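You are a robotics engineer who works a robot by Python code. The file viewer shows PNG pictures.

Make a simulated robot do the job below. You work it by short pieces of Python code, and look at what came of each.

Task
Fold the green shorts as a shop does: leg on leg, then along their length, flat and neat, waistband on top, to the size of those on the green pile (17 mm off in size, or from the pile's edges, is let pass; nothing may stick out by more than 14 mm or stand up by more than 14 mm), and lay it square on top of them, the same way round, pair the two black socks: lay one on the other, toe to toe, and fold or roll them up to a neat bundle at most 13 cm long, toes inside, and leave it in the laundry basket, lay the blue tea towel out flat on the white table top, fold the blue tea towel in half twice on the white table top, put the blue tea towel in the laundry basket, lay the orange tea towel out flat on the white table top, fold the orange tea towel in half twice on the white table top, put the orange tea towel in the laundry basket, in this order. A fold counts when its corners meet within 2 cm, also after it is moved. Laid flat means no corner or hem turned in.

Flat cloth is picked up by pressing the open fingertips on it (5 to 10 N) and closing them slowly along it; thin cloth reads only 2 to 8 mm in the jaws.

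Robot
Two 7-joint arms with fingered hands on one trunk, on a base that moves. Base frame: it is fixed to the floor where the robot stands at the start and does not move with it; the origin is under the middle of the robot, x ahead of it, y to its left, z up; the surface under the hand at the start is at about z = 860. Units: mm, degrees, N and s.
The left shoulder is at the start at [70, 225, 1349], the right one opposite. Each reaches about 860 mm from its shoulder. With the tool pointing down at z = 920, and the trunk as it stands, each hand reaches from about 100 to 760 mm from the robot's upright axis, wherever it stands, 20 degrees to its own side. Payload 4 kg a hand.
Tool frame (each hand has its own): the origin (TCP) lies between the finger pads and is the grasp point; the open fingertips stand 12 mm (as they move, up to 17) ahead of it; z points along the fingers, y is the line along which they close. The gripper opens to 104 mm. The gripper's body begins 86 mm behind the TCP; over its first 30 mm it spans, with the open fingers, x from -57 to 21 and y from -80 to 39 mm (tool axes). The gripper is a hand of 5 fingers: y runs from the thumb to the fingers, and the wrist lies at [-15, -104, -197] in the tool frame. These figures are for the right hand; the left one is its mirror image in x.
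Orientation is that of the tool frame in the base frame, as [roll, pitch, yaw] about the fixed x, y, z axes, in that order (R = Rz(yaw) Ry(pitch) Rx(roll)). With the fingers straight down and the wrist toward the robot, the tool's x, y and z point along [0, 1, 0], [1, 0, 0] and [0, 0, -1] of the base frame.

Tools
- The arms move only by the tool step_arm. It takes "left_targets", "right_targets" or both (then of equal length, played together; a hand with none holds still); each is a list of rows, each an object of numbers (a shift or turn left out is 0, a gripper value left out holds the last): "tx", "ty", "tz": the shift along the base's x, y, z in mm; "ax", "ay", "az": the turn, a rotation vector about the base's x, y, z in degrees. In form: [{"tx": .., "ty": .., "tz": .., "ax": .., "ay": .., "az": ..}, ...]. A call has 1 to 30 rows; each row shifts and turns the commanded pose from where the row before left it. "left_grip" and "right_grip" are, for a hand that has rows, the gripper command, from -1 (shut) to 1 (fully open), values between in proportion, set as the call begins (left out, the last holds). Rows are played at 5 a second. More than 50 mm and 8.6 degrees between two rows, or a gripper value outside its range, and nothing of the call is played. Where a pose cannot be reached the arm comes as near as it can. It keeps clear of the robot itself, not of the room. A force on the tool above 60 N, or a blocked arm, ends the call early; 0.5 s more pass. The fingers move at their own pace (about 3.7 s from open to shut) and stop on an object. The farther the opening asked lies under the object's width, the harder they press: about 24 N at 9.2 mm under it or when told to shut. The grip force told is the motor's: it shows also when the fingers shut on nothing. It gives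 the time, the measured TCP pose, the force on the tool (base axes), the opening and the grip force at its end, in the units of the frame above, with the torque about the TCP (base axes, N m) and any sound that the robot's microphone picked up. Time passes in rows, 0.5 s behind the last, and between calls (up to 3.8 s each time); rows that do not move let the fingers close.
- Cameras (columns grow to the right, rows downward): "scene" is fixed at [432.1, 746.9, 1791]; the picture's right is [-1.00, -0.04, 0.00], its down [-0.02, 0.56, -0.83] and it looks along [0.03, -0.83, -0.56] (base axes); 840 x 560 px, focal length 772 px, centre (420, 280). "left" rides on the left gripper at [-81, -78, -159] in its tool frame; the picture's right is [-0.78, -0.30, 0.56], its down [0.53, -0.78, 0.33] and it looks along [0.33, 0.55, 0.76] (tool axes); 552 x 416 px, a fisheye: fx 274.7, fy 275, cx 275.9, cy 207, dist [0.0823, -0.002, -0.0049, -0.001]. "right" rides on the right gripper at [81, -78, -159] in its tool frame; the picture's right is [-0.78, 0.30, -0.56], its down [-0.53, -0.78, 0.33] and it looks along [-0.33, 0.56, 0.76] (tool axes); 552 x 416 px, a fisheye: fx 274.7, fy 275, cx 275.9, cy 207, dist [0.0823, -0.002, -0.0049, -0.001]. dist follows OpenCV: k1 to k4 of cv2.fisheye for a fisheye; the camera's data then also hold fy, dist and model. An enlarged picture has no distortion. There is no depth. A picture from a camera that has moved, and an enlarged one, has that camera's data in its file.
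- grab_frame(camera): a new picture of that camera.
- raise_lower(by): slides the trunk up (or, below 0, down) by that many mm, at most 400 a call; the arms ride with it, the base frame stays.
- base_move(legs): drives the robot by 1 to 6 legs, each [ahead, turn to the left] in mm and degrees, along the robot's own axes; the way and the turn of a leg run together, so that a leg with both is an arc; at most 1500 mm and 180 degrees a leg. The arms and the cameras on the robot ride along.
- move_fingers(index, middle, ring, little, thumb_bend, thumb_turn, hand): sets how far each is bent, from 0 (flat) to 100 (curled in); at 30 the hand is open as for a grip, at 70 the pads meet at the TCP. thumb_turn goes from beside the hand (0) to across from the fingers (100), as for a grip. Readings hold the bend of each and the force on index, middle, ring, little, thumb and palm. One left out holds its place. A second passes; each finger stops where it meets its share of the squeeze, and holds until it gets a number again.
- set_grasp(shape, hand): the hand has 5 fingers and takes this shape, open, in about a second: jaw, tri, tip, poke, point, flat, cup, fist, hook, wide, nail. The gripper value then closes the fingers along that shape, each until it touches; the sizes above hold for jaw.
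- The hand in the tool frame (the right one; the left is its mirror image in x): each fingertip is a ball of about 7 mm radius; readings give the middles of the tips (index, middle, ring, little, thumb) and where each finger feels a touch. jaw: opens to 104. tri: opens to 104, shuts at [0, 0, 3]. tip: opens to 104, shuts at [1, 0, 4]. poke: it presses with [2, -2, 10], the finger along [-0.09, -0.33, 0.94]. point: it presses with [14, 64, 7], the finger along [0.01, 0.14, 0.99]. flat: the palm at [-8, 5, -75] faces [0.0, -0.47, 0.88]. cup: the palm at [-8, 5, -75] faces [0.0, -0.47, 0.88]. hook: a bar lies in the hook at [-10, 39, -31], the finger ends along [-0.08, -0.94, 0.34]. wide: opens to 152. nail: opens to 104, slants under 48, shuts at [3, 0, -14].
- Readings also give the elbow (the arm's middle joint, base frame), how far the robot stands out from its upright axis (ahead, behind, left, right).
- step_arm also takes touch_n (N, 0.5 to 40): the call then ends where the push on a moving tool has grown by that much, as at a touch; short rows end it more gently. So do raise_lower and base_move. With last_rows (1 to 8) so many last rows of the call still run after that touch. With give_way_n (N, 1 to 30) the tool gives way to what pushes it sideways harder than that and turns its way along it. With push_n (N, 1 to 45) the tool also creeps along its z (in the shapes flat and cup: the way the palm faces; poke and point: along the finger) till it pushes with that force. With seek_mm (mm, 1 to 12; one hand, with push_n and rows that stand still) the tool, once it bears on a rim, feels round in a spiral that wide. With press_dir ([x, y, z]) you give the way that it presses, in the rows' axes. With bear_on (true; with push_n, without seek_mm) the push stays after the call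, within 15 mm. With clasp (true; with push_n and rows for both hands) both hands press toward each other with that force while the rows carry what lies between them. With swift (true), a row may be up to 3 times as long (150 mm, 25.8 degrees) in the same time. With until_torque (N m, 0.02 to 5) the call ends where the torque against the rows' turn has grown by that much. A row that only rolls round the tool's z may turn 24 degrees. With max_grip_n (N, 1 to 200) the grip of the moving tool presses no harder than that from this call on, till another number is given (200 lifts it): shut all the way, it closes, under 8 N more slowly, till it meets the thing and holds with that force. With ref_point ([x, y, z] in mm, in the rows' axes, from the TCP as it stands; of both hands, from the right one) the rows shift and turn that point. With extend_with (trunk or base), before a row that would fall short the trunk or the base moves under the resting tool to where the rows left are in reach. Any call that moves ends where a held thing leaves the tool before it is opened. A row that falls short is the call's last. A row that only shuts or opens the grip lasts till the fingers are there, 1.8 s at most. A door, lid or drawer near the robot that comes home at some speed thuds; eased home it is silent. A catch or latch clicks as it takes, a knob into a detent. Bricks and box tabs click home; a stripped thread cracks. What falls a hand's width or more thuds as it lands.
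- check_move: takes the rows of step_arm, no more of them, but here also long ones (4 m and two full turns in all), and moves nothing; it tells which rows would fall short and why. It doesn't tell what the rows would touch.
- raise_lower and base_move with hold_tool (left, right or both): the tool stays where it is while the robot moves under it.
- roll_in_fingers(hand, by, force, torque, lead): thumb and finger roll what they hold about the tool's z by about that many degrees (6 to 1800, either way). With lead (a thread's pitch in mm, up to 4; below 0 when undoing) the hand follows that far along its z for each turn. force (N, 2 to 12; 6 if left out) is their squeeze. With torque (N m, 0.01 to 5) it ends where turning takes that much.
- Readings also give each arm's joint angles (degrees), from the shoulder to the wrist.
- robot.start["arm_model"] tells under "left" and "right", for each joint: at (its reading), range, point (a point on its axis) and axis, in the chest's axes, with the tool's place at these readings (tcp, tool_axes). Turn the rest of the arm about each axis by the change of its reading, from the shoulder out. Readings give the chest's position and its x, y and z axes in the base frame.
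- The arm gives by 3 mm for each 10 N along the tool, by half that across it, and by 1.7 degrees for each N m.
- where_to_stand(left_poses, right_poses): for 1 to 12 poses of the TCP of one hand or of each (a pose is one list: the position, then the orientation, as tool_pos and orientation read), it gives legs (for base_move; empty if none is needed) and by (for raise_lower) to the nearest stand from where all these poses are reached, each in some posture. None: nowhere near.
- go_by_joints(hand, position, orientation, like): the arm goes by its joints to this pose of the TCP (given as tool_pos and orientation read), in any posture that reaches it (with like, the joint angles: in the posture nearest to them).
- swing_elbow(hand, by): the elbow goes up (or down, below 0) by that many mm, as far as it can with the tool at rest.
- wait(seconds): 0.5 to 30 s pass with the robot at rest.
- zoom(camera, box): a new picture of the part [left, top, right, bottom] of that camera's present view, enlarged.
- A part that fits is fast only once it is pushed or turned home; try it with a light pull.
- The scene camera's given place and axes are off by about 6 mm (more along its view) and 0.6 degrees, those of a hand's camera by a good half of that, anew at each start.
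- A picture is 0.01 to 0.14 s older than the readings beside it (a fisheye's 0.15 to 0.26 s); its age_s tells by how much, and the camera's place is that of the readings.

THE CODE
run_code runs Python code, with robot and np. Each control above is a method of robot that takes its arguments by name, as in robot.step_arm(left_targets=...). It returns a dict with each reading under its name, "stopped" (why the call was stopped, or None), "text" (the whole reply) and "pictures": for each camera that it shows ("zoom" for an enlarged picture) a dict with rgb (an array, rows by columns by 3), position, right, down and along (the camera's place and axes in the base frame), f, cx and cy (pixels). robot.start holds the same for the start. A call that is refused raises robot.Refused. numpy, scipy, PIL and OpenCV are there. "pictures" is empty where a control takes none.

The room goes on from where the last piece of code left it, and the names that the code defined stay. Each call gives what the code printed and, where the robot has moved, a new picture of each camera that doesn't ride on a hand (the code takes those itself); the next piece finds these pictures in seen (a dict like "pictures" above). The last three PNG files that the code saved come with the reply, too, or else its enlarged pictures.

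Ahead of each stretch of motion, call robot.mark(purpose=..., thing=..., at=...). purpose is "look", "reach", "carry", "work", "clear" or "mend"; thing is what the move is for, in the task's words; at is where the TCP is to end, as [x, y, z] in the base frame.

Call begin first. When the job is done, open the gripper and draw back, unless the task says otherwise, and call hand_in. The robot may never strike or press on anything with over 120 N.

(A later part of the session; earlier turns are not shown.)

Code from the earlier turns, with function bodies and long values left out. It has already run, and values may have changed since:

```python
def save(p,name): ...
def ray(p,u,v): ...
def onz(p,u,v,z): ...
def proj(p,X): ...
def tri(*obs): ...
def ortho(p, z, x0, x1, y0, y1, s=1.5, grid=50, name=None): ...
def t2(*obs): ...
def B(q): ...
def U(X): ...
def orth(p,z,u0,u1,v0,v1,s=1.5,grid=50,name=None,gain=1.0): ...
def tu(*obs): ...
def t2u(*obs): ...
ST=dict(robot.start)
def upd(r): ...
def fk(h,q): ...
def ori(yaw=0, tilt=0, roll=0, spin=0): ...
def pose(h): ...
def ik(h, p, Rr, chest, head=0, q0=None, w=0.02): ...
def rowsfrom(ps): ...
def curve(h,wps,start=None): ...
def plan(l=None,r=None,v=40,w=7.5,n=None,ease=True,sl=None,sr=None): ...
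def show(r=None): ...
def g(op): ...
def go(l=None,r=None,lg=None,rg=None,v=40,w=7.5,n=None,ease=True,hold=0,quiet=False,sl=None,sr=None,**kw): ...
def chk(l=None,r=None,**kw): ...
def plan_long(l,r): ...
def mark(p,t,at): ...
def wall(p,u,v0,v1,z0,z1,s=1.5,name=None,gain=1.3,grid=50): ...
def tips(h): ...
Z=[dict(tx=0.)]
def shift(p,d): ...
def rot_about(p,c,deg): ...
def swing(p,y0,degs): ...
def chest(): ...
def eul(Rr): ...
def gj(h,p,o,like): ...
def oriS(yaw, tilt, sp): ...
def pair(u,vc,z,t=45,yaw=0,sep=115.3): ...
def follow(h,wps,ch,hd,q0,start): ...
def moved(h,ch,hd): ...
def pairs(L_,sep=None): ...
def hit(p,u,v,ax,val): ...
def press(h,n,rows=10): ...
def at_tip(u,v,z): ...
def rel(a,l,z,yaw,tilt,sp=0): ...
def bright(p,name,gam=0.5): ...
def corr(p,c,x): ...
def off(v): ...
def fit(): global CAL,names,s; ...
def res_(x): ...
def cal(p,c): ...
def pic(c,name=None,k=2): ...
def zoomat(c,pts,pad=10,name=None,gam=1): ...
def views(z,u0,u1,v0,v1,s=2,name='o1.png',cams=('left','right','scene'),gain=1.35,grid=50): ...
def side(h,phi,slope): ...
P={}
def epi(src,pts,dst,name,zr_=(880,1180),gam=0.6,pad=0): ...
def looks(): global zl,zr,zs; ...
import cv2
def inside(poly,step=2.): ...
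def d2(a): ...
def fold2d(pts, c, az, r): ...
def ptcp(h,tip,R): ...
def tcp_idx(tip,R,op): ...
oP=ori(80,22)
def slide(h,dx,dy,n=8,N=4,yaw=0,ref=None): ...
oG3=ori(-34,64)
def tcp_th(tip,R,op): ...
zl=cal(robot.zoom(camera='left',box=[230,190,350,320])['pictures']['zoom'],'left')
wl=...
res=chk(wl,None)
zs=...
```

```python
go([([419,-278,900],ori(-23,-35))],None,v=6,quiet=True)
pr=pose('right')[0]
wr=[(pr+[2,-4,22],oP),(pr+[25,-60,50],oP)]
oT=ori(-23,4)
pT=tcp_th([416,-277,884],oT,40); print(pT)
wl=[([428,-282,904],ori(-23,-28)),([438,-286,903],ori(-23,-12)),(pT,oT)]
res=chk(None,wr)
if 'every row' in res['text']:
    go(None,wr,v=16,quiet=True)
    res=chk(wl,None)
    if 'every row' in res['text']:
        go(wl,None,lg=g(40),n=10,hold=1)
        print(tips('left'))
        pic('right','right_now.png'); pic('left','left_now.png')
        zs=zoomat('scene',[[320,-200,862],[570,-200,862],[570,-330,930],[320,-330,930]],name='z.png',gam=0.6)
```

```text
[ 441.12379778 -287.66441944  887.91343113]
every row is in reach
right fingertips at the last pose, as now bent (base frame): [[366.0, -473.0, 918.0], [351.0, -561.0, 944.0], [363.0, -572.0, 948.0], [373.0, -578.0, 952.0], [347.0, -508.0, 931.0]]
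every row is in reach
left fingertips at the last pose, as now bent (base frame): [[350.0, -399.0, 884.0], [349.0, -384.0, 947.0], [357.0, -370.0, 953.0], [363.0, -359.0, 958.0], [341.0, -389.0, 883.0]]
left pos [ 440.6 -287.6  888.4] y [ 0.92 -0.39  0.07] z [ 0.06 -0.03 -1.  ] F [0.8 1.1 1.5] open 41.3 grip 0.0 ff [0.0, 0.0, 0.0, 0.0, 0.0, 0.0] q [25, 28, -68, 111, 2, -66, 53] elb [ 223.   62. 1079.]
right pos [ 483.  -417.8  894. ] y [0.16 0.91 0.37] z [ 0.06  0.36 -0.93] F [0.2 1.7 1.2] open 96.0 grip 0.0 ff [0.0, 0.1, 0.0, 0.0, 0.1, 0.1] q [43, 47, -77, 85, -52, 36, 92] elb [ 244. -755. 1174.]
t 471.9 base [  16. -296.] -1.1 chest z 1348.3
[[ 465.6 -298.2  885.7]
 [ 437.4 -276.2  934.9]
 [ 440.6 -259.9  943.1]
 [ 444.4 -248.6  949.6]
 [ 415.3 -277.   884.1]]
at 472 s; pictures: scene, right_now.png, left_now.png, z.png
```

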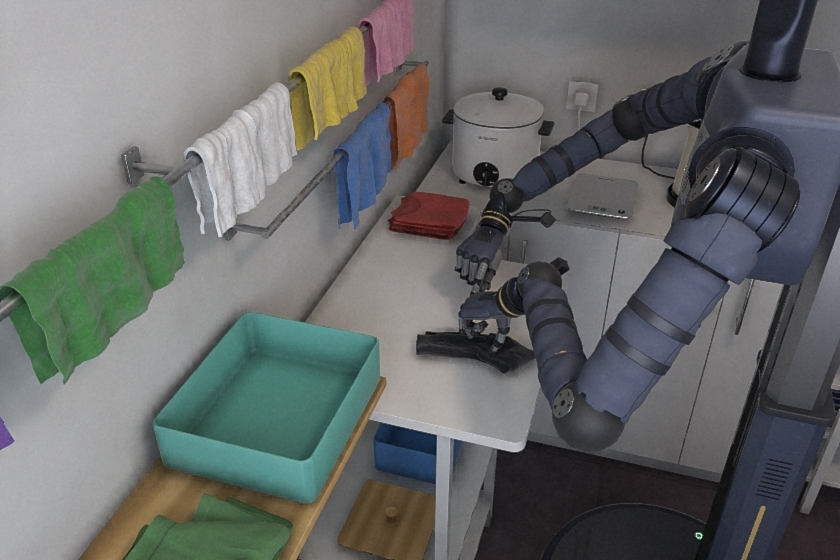

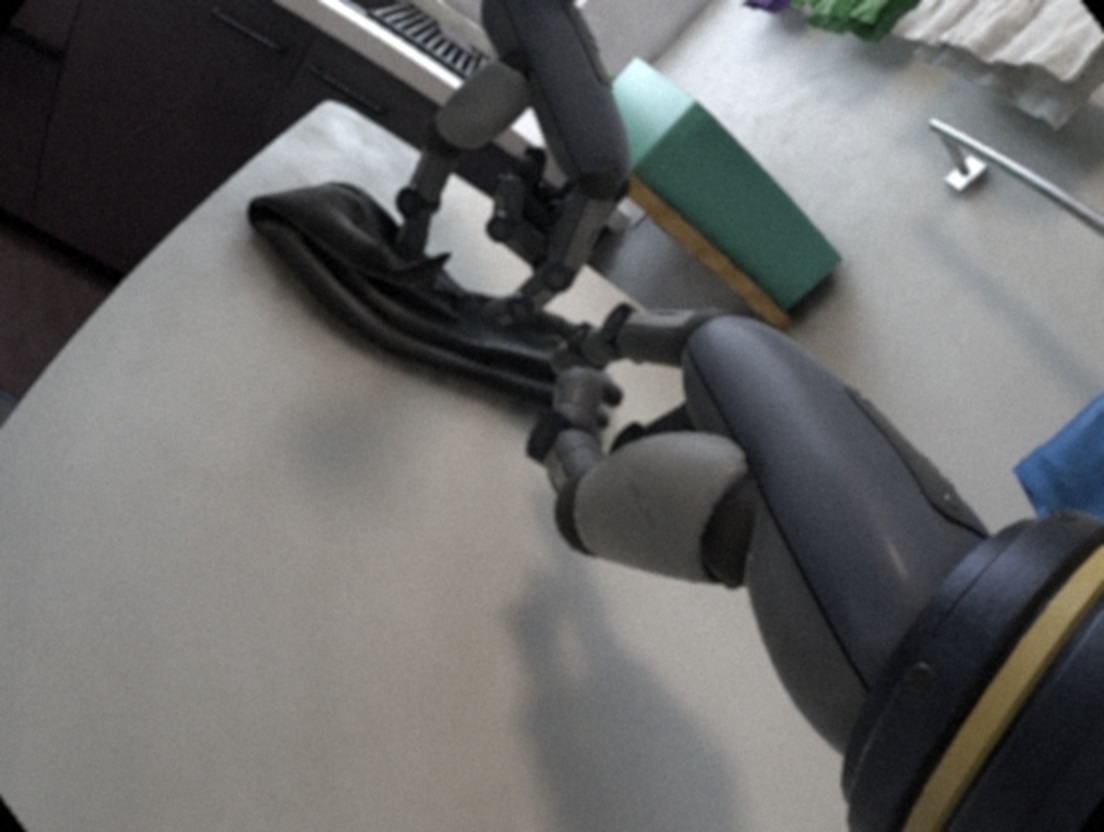

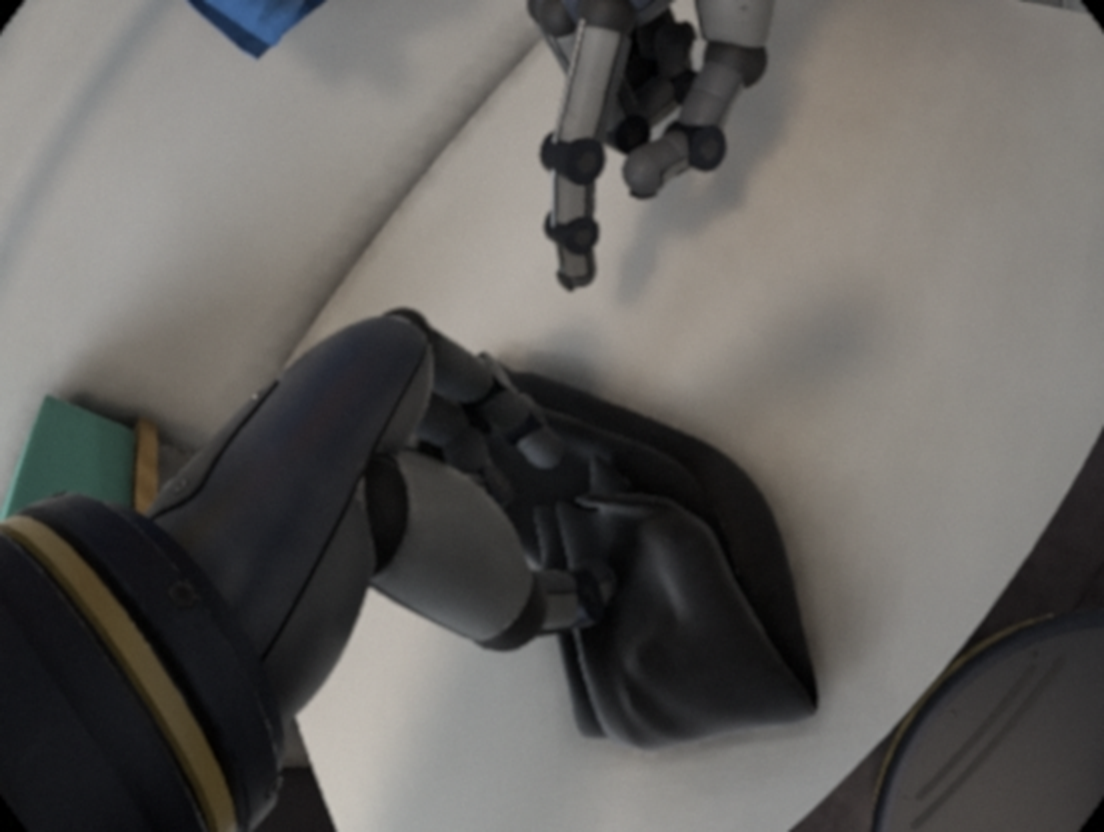

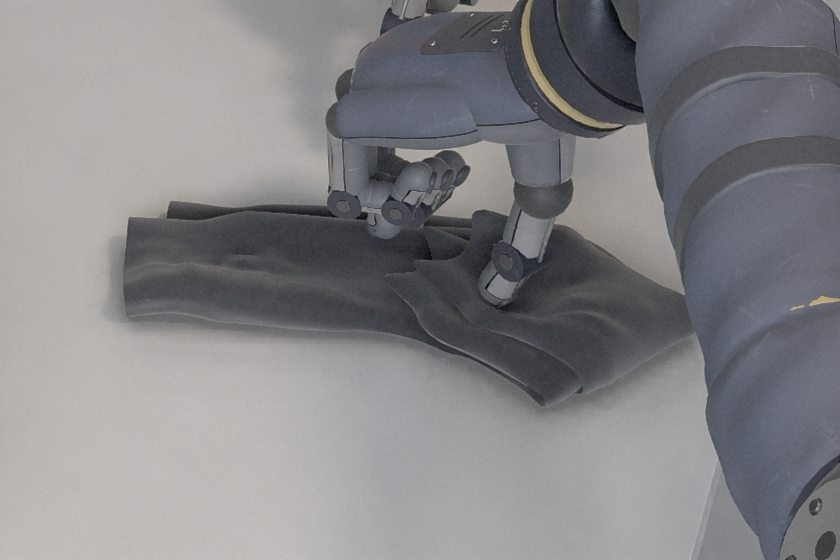

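```python
p,R=pose('left')
go([(p+[0,0,-11],ori(-23,2))],None,n=3,quiet=True)
r=upd(robot.step_arm(left_targets=Z*5,push_n=6,press_dir=[0,0,-1])); print(tips('left')[[0,4]],U(ST['left_ft_force']).round(1))
mark('work','two black socks',p+[-67,25,-14])
slide('left',-67,25,n=11,N=5,yaw=8); print(tips('left')[[0,4]])
pic('right','right_now.png'); pic('left','left_now.png')
zs=zoomat('scene',[[260,-200,862],[520,-200,862],[520,-330,930],[260,-330,930]],name='z.png',gam=0.6)
```

```text
[[ 466.1 -298.   875.3]
 [ 415.7 -276.7  875.5]] [0.6 0.1 6.7]
left pos [ 375.5 -262.8  878.6] y [ 0.97 -0.26  0.03] z [ 0.04 -0.   -1.  ] F [ 3.6 -0.9  6.7] open 40.0 grip 0.0 ff [0.1, 0.0, 0.1, 0.0, 0.1, 0.1] q [14, 30, -69, 119, -9, -74, 61] elb [ 172.   74. 1066.]
right pos [ 482.9 -417.8  894. ] y [0.16 0.91 0.37] z [ 0.06  0.36 -0.93] F [0.4 1.7 1.3] open 96.0 grip 0.0 ff [0.1, 0.0, 0.0, 0.0, 0.1, 0.0] q [43, 47, -77, 85, -52, 36, 92] elb [ 244. -755. 1174.]
t 477.1 base [  16. -296.] -1.1 chest z 1348.4
[[ 401.6 -269.7  875. ]
 [ 348.8 -255.7  875.2]]
at 478 s; pictures: scene, right_now.png, left_now.png, z.png
```

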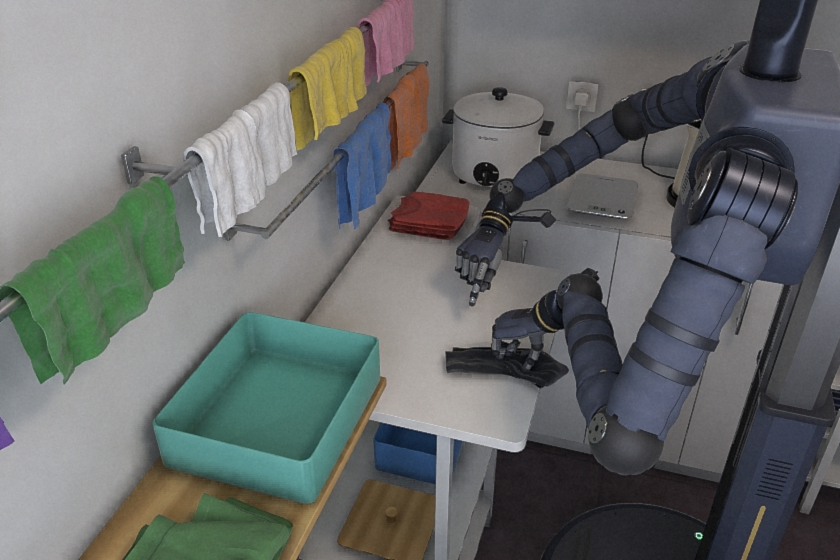

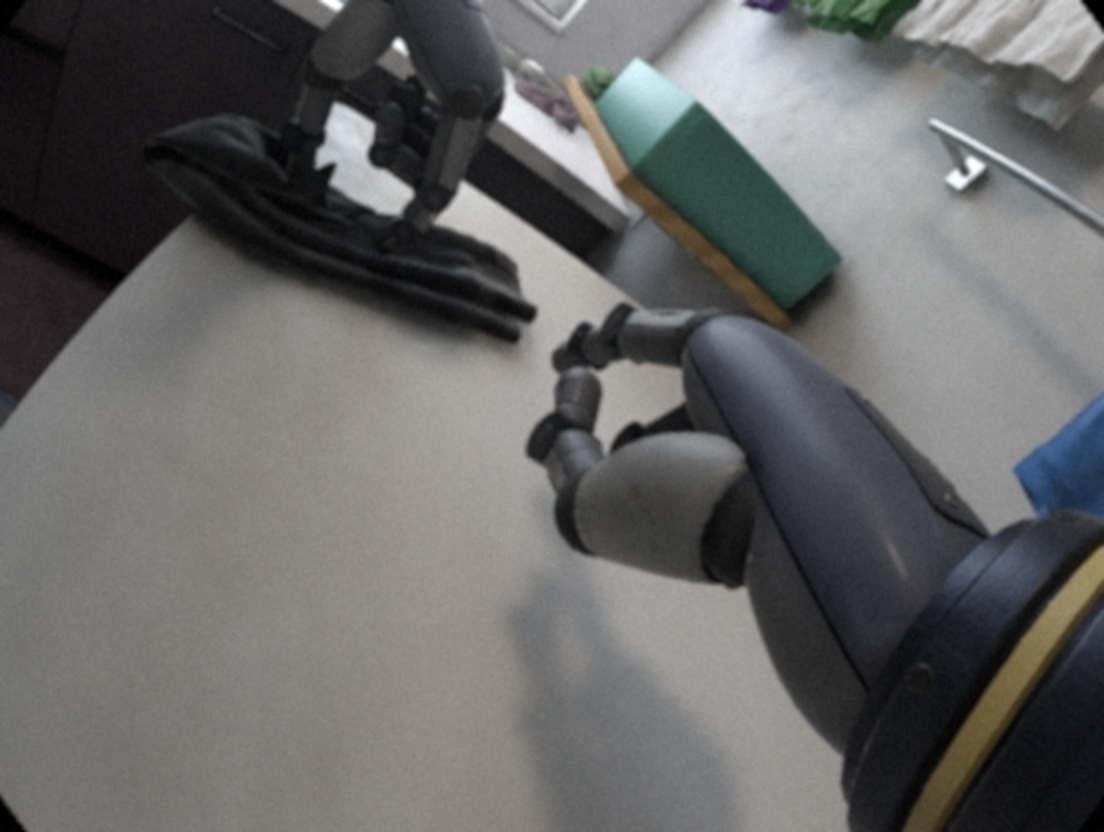

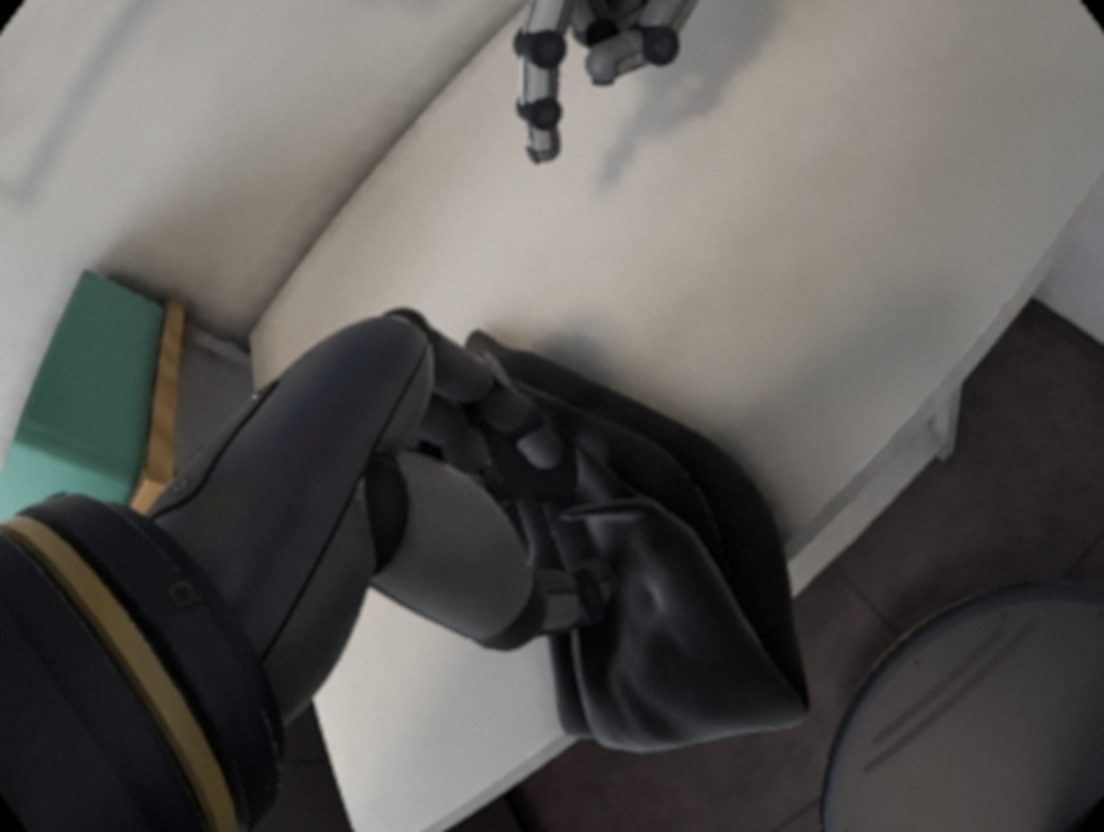

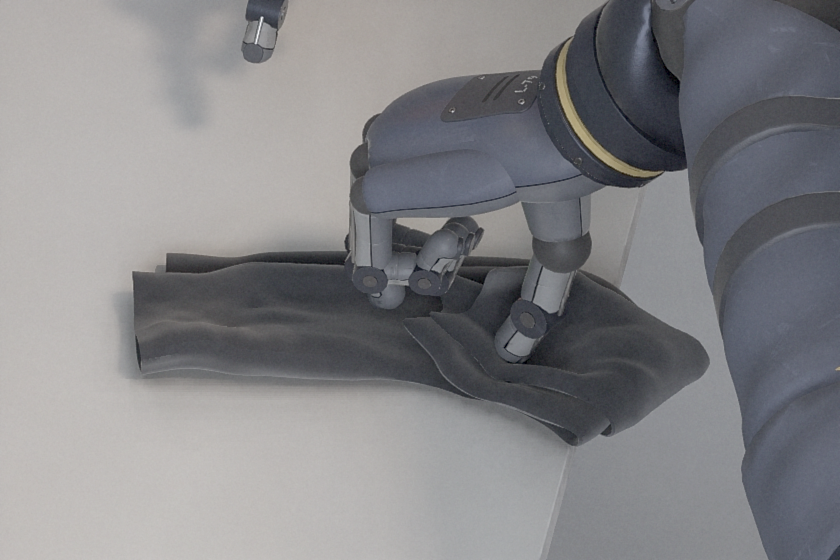

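```python
p,R=pose('left')
mark('reach','two black socks',[308,-248,868])
go([(p+[-3,1,28],ori(-16,5))],None,v=7,hold=1,quiet=True)
P['right']=pic('right','right_now.png'); P['left']=pic('left','left_now.png')
zs=zoomat('scene',[[260,-200,862],[520,-200,862],[520,-330,930],[260,-330,930]],name='z.png',gam=0.6)
```

```text
at 480 s; pictures: scene, right_now.png, left_now.png, z.png
```

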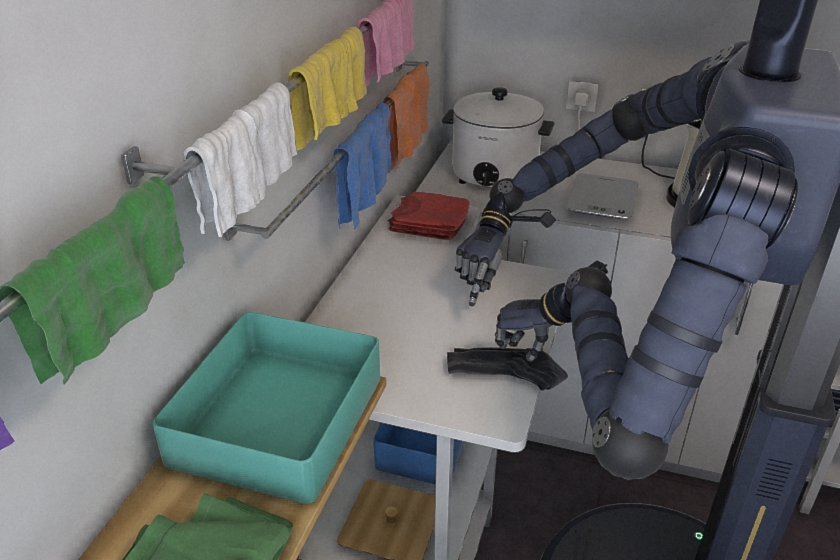

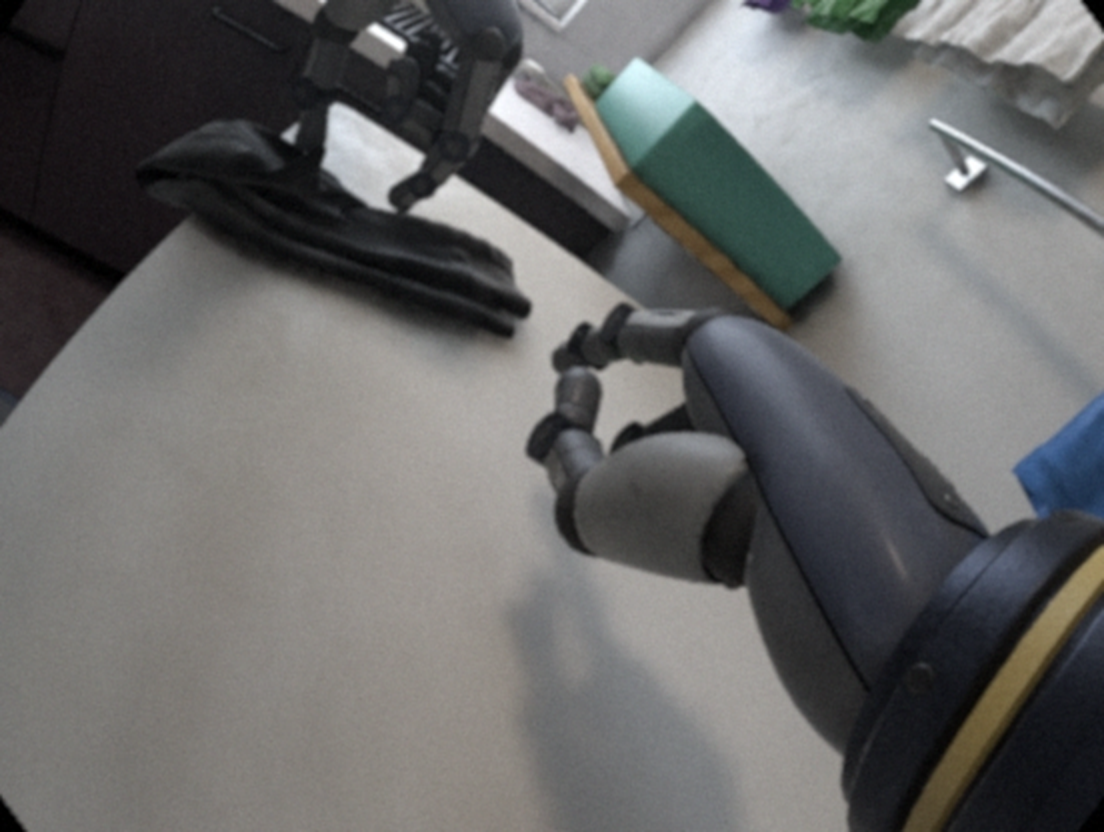

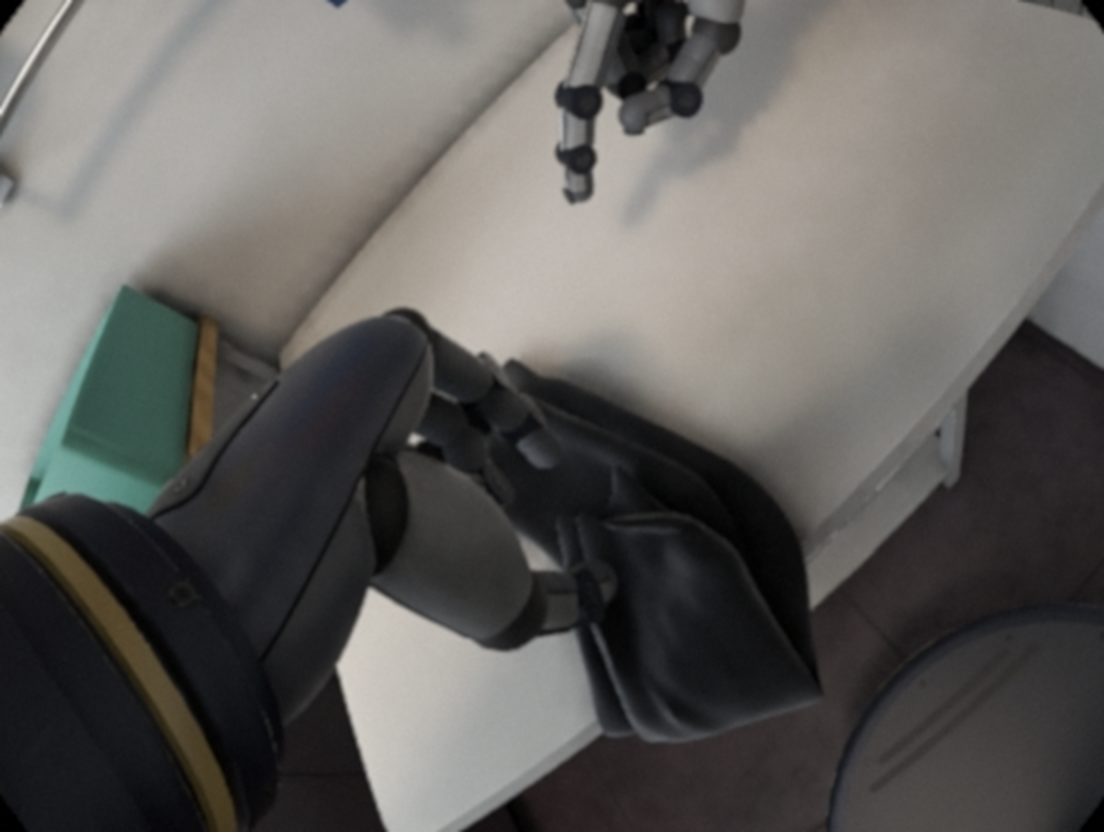

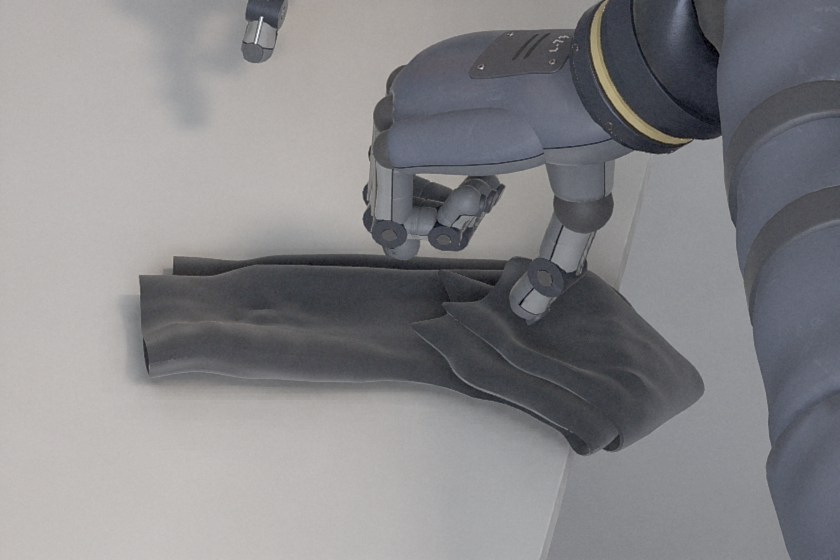

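```python
p,R=pose('left')
go([(p+[-14,4,20],ori(-18,14))],None,lg=g(60),v=8,hold=1,quiet=True)
P['right']=pic('right','right_now.png'); P['left']=pic('left','left_now.png')
zs=zoomat('scene',[[260,-200,862],[520,-200,862],[520,-330,930],[260,-330,930]],name='z.png',gam=0.6)
print(tips('left')[[0,4]])
```

```text
[[ 392.  -269.3  929.1]
 [ 322.8 -245.6  911.8]]
at 481 s; pictures: scene, right_now.png, left_now.png, z.png
```

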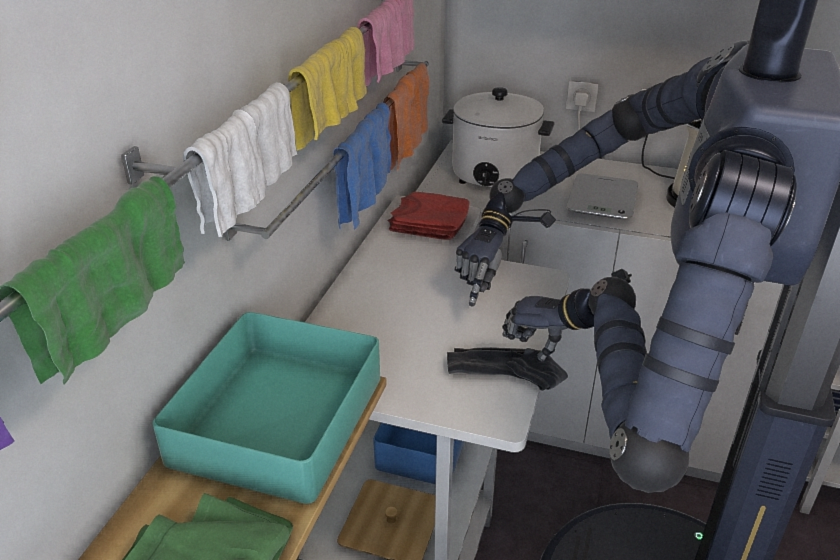

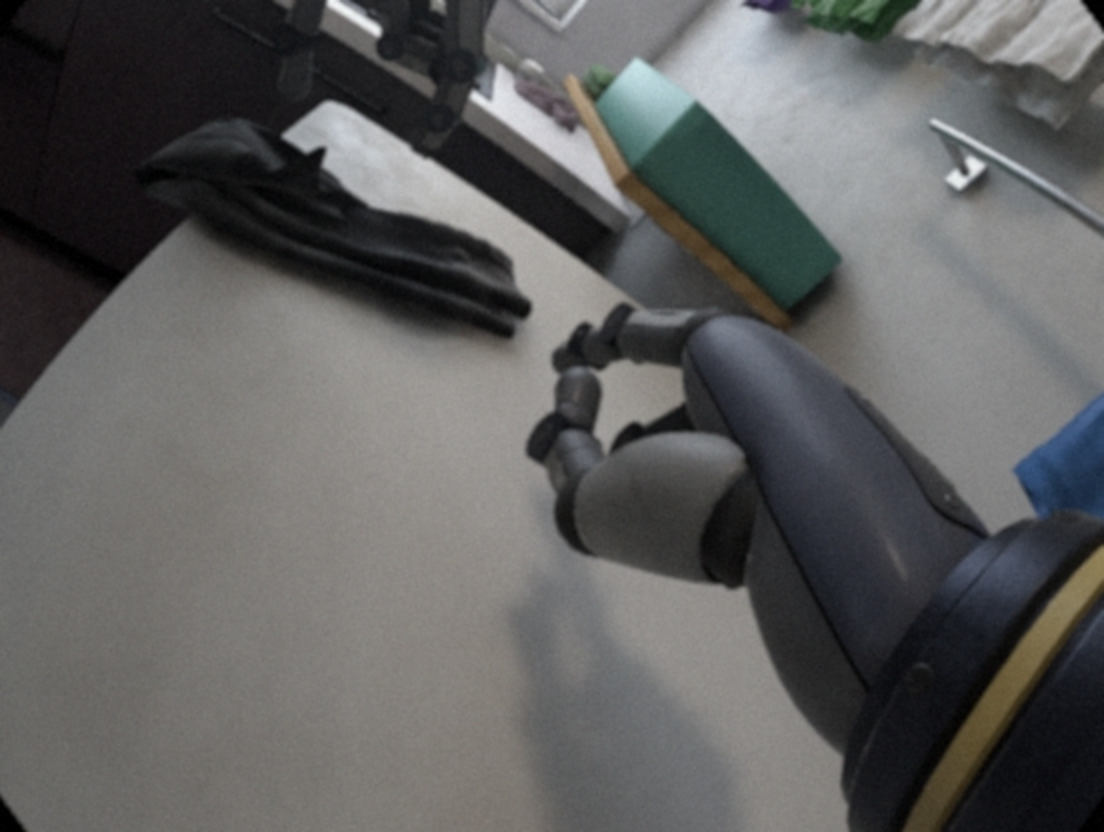

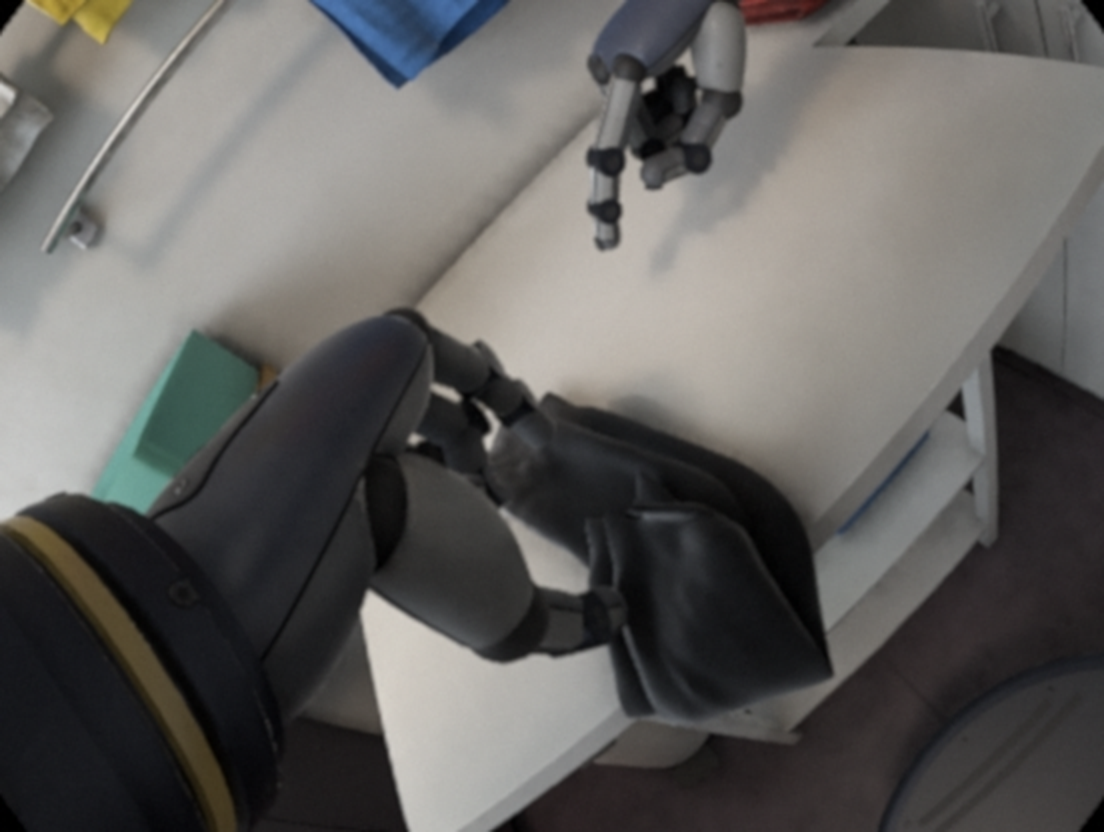

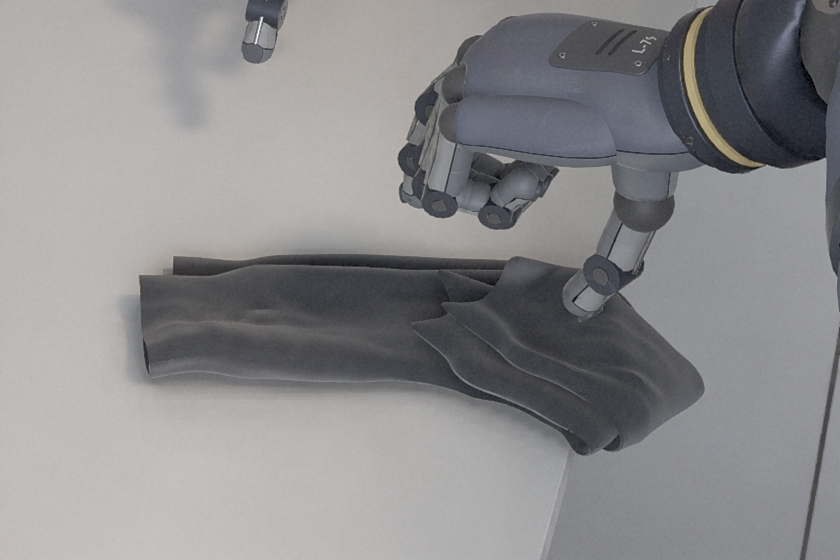

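```python
print('sole apex',t2u((P['left'],831,673),(P['right'],137,176)))
print('instep apex low',tu((P['left'],692/2,718/2),(zs,615,448)))
print('instep apex up',tu((P['left'],632/2,714/2),(zs,587,453)))
print('spike up A',tu((P['left'],588/2,520/2),(zs,413,323)),'up B',tu((P['left'],637/2,476/2),(zs,441,270)))
print('cuffL',U(onz(zs,150,375,869)).round(),'cuff upR',U(onz(zs,140,276,873)).round(),'cuff lowR',U(onz(zs,174,257,866)).round(),'instep',U(onz(zs,420,384,870)).round())
print('heel',U(onz(P['left'],765/2,480/2,866)).round())
views(874,260,540,-360,-160,s=3,name='o1.png',gain=1.8,cams=('left','scene'))
```

```text
sole apex (array([ 277.6, -282.9,  845.5]), [0.7, 0.7])
instep apex low (array([ 300.7, -233. ,  852.4]), [2.9, 2.9])
instep apex up (array([ 311.7, -216.5,  862.5]), [0.6, 0.6])
spike up A (array([ 388.2, -251.9,  878.4]), [1.0, 1.0]) up B (array([ 383.4, -282.3,  882.1]), [1.7, 1.7])
cuffL [ 482. -202.  869.] cuff upR [ 501. -254.  873.] cuff lowR [ 493. -279.  866.] instep [ 380. -228.  870.]
heel [ 344. -318.  866.]
at 481 s; pictures: o1.png
```

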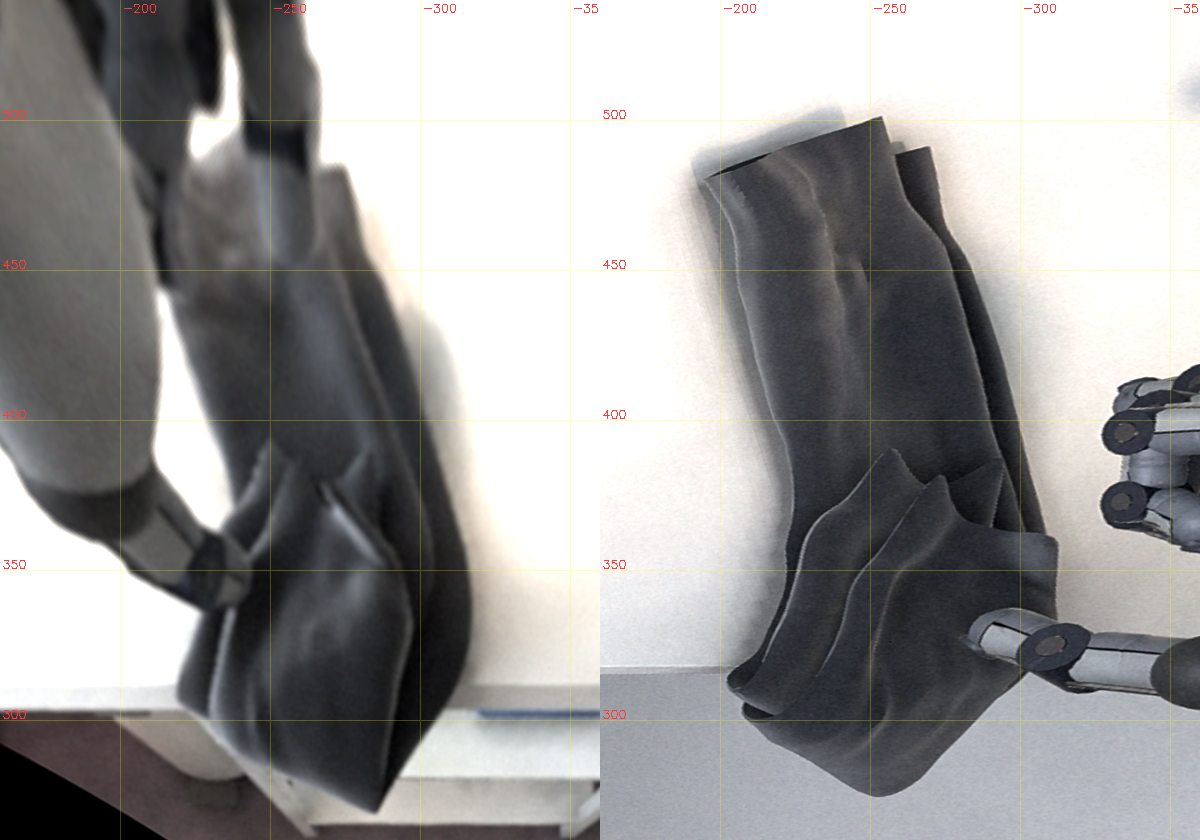

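```python
out2=np.array([(273,-283),(298,-230),(311,-216),(345,-228),(375,-230),(482,-202),(501,-254),(492,-258),(493,-279),(400,-305),(344,-319),(320,-313)],float)
S2=inside(out2); pin0=np.array([[308,-260.]]); res_=[]
for cu in (384,389,394,399):
    for a2 in (2,5,8,11,14):
        c2=np.array([cu,-265.]); A2,_=fold2d(S2,c2,a2,15)
        (cx,cy),(w,h),ang=cv2.minAreaRect(A2.astype(np.float32)); hull=cv2.convexHull(A2.astype(np.float32))[:,0]
        dm=np.max(np.linalg.norm(hull[:,None]-hull[None],axis=2))
        res_.append((round(dm),round(max(w,h)),round(min(w,h)),cu,a2,fold2d(pin0,c2,a2,0.01)[0][0].round().tolist()))
res_.sort(); print(*res_[:8],sep='\n')
oG4=ori(-20,62)
pA=tcp_th([280,-250,822],oG4,76); pB=tcp_th([306,-260,822],oG4,76); pC=tcp_th([307,-260,846],oG4,60); print(pA,pB,pC)
oP2=ori(95,22)
wl=[([305,-255,905],ori(-20,40)),(pA,oG4),(pB,oG4),(pC,oG4),([308,-260,868],oG4),([313,-260,905],ori(-16,45)),([345,-262,945],ori(-8,20)),([392,-260,958],ori(2,-5)),([440,-248,935],ori(12,-24))]
wr=[(ptcp('right',[482,-300,905],oP2),oP2),(ptcp('right',[484,-256,892],oP2),oP2)]+[(ptcp('right',[484,-253,864],oP2),oP2)]*7
res=chk(wl,wr)
```

```text
(122, 121, 98, 394, 11, [472.0, -228.0])
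(124, 108, 107, 389, 14, [458.0, -223.0])
(124, 113, 107, 394, 14, [468.0, -220.0])
(124, 120, 95, 394, 8, [475.0, -236.0])
(125, 125, 96, 399, 8, [485.0, -235.0])
(126, 109, 106, 389, 11, [462.0, -230.0])
(126, 118, 96, 394, 5, [478.0, -245.0])
(127, 127, 95, 399, 11, [482.0, -226.0])
[ 298.41333415 -256.70190554  863.1130586 ] [ 324.41333415 -266.70190554  863.1130586 ] [ 321.88406245 -265.4173557   880.04947786]
every row is in reach
left fingertips at the last pose, as now bent (base frame): [[390.0, -358.0, 917.0], [375.0, -348.0, 979.0], [376.0, -332.0, 989.0], [378.0, -320.0, 995.0], [322.0, -354.0, 948.0]]
right fingertips at the last pose, as now bent (base frame): [[398.0, -377.0, 871.0], [406.0, -466.0, 897.0], [420.0, -473.0, 901.0], [431.0, -477.0, 904.0], [388.0, -415.0, 884.0]]
at 481 s; pictures: scene
```

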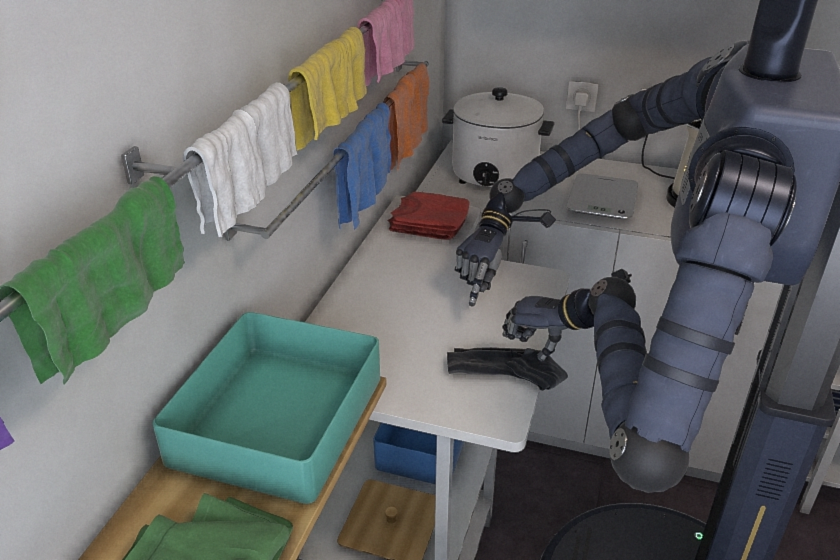

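```python
p0=tcp_th([258,-238,872],ori(-20,40),84)
pA=tcp_th([266,-244,822],oG4,84); pB=tcp_th([305,-260,822],oG4,84)
wl=[(p0,ori(-20,40)),(pA,oG4),(pB,oG4)]
wr=[(ptcp('right',[484,-285,905],oP2),oP2),(ptcp('right',[484,-254,888],oP2),oP2),(ptcp('right',[484,-253,867],oP2),oP2)]
res=chk(wl,wr)
if 'every row' in res['text']:
    go(wl,wr,lg=g(83),v=14,w=6,quiet=True)
    r=upd(robot.step_arm(right_targets=Z*5,push_n=4,press_dir=[0,0,-1])); show(r); print(tips('right')[0],tips('left')[[0,4]])
    zl=cal(robot.zoom(camera='left',box=[220,150,370,350])['pictures']['zoom'],'left'); bright(zl,'z2.png',0.55)
    zs=zoomat('scene',[[260,-200,862],[520,-200,862],[520,-330,930],[260,-330,930]],name='z.png',gam=0.6)
```

```text
every row is in reach
left fingertips at the last pose, as now bent (base frame): [[259.0, -357.0, 898.0], [212.0, -312.0, 886.0], [214.0, -293.0, 887.0], [216.0, -280.0, 889.0], [230.0, -336.0, 832.0]]
right fingertips at the last pose, as now bent (base frame): [[398.0, -377.0, 874.0], [406.0, -466.0, 900.0], [420.0, -473.0, 903.0], [431.0, -477.0, 907.0], [388.0, -415.0, 886.0]]
left pos [ 324.7 -267.   866.6] y [ 0.44 -0.16  0.88] z [ 0.83 -0.31 -0.47] F [1.6 2.5 1.9] open 82.2 grip 0.0 ff [0.0, 0.0, 0.0, 0.1, 0.0, 0.0] q [-1, 30, -82, 87, -110, -73, 129] elb [  88.   71. 1053.]
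right pos [ 503.3 -313.7  845.9] y [-0.08  0.92  0.37] z [-0.04  0.37 -0.93] F [1.6 0.9 1.9] open 96.0 grip 0.2 ff [0.0, 0.0, 0.1, 0.0, 0.0, 0.1] q [46, 22, -78, 58, -52, 50, 81] elb [ 308. -638. 1135.]
t 485.9 base [  16. -296.] -1.1 chest z 1348.5
[ 484.5 -257.2  869.8] [[ 349.2 -275.5  906.5]
 [ 304.7 -259.2  821.2]]
at 486 s; pictures: scene, z2.png, z.png
```

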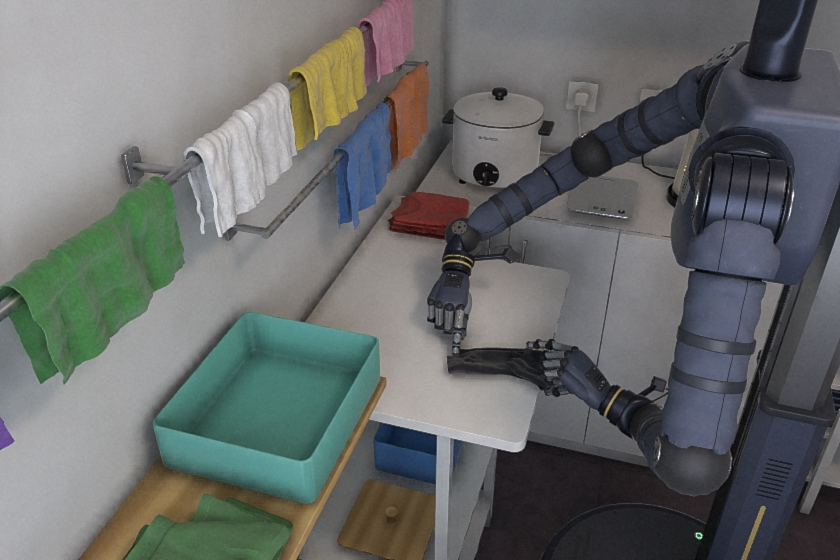

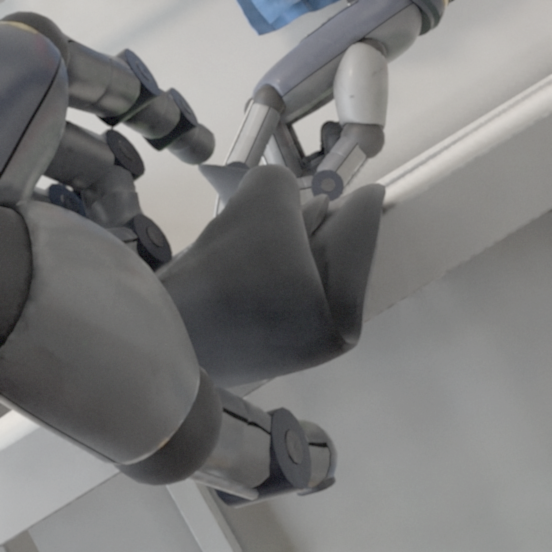

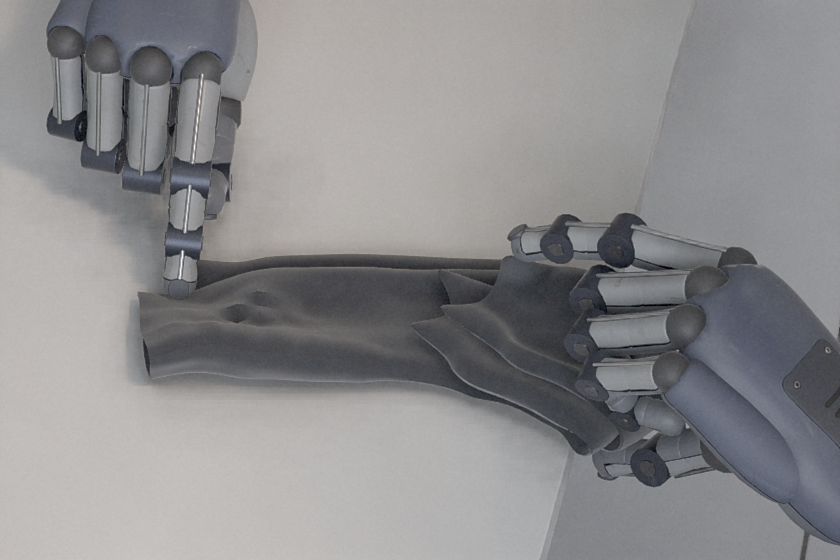

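```python
def rows_from(h,pts,Rs=None):
    p,R=pose(h); rows=[]
    for q in pts:
        d=B(np.array(q,float)-p); p=np.array(q,float); rows.append(dict(tx=float(d[0]),ty=float(d[1]),tz=float(d[2])))
    return rows
ts=np.arange(1,16)*0.2
th=np.c_[np.interp(ts,[0,1.2,3],[304.7,307,307.5]),np.interp(ts,[0,3],[-259.2,-260]),np.interp(ts,[0,1.4,3],[821,851,858])]
pts_=[tcp_th(t_,oG4,max(0,82-28*t)) for t_,t in zip(th,ts)]
print(np.round(pts_[::3]),pts_[-1])
r=upd(robot.step_arm(left_targets=rows_from('left',pts_)+Z*2,left_grip=-1,max_grip_n=20)); show(r); print(tips('left')[[0,4]])
zl=cal(robot.zoom(camera='left',box=[220,150,370,350])['pictures']['zoom'],'left'); bright(zl,'z2.png',0.55)
pic('right','right_now.png')
zs=zoomat('scene',[[260,-200,862],[520,-200,862],[520,-330,930],[260,-330,930]],name='z.png',gam=0.6)
```

```text
[[ 324. -266.  867.]
 [ 321. -265.  872.]
 [ 318. -264.  877.]
 [ 315. -262.  873.]
 [ 311. -261.  868.]] [ 309.14929355 -260.60029376  865.56105007]
left pos [ 310.3 -261.1  867.1] y [ 0.44 -0.16  0.89] z [ 0.83 -0.31 -0.46] F [4.8 1.8 6.4] open 0.0 grip 19.7 ff [0.1, 0.0, 0.0, 0.1, 0.0, 0.0] q [-3, 31, -83, 87, -112, -74, 129] elb [  81.   75. 1055.]
right pos [ 503.1 -313.8  846.2] y [-0.08  0.92  0.37] z [-0.04  0.37 -0.93] F [1.6 1.  2.5] open 0.0 grip 0.1 ff [0.0, 0.1, 0.0, 0.1, 0.0, 0.1] q [46, 22, -78, 58, -52, 50, 81] elb [ 307. -638. 1135.]
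t 489.9 base [  16. -296.] -1.1 chest z 1348.6
[[ 318.  -265.2  873.3]
 [ 309.2 -260.7  858.3]]
at 490 s; pictures: scene, z2.png, right_now.png, z.png
```

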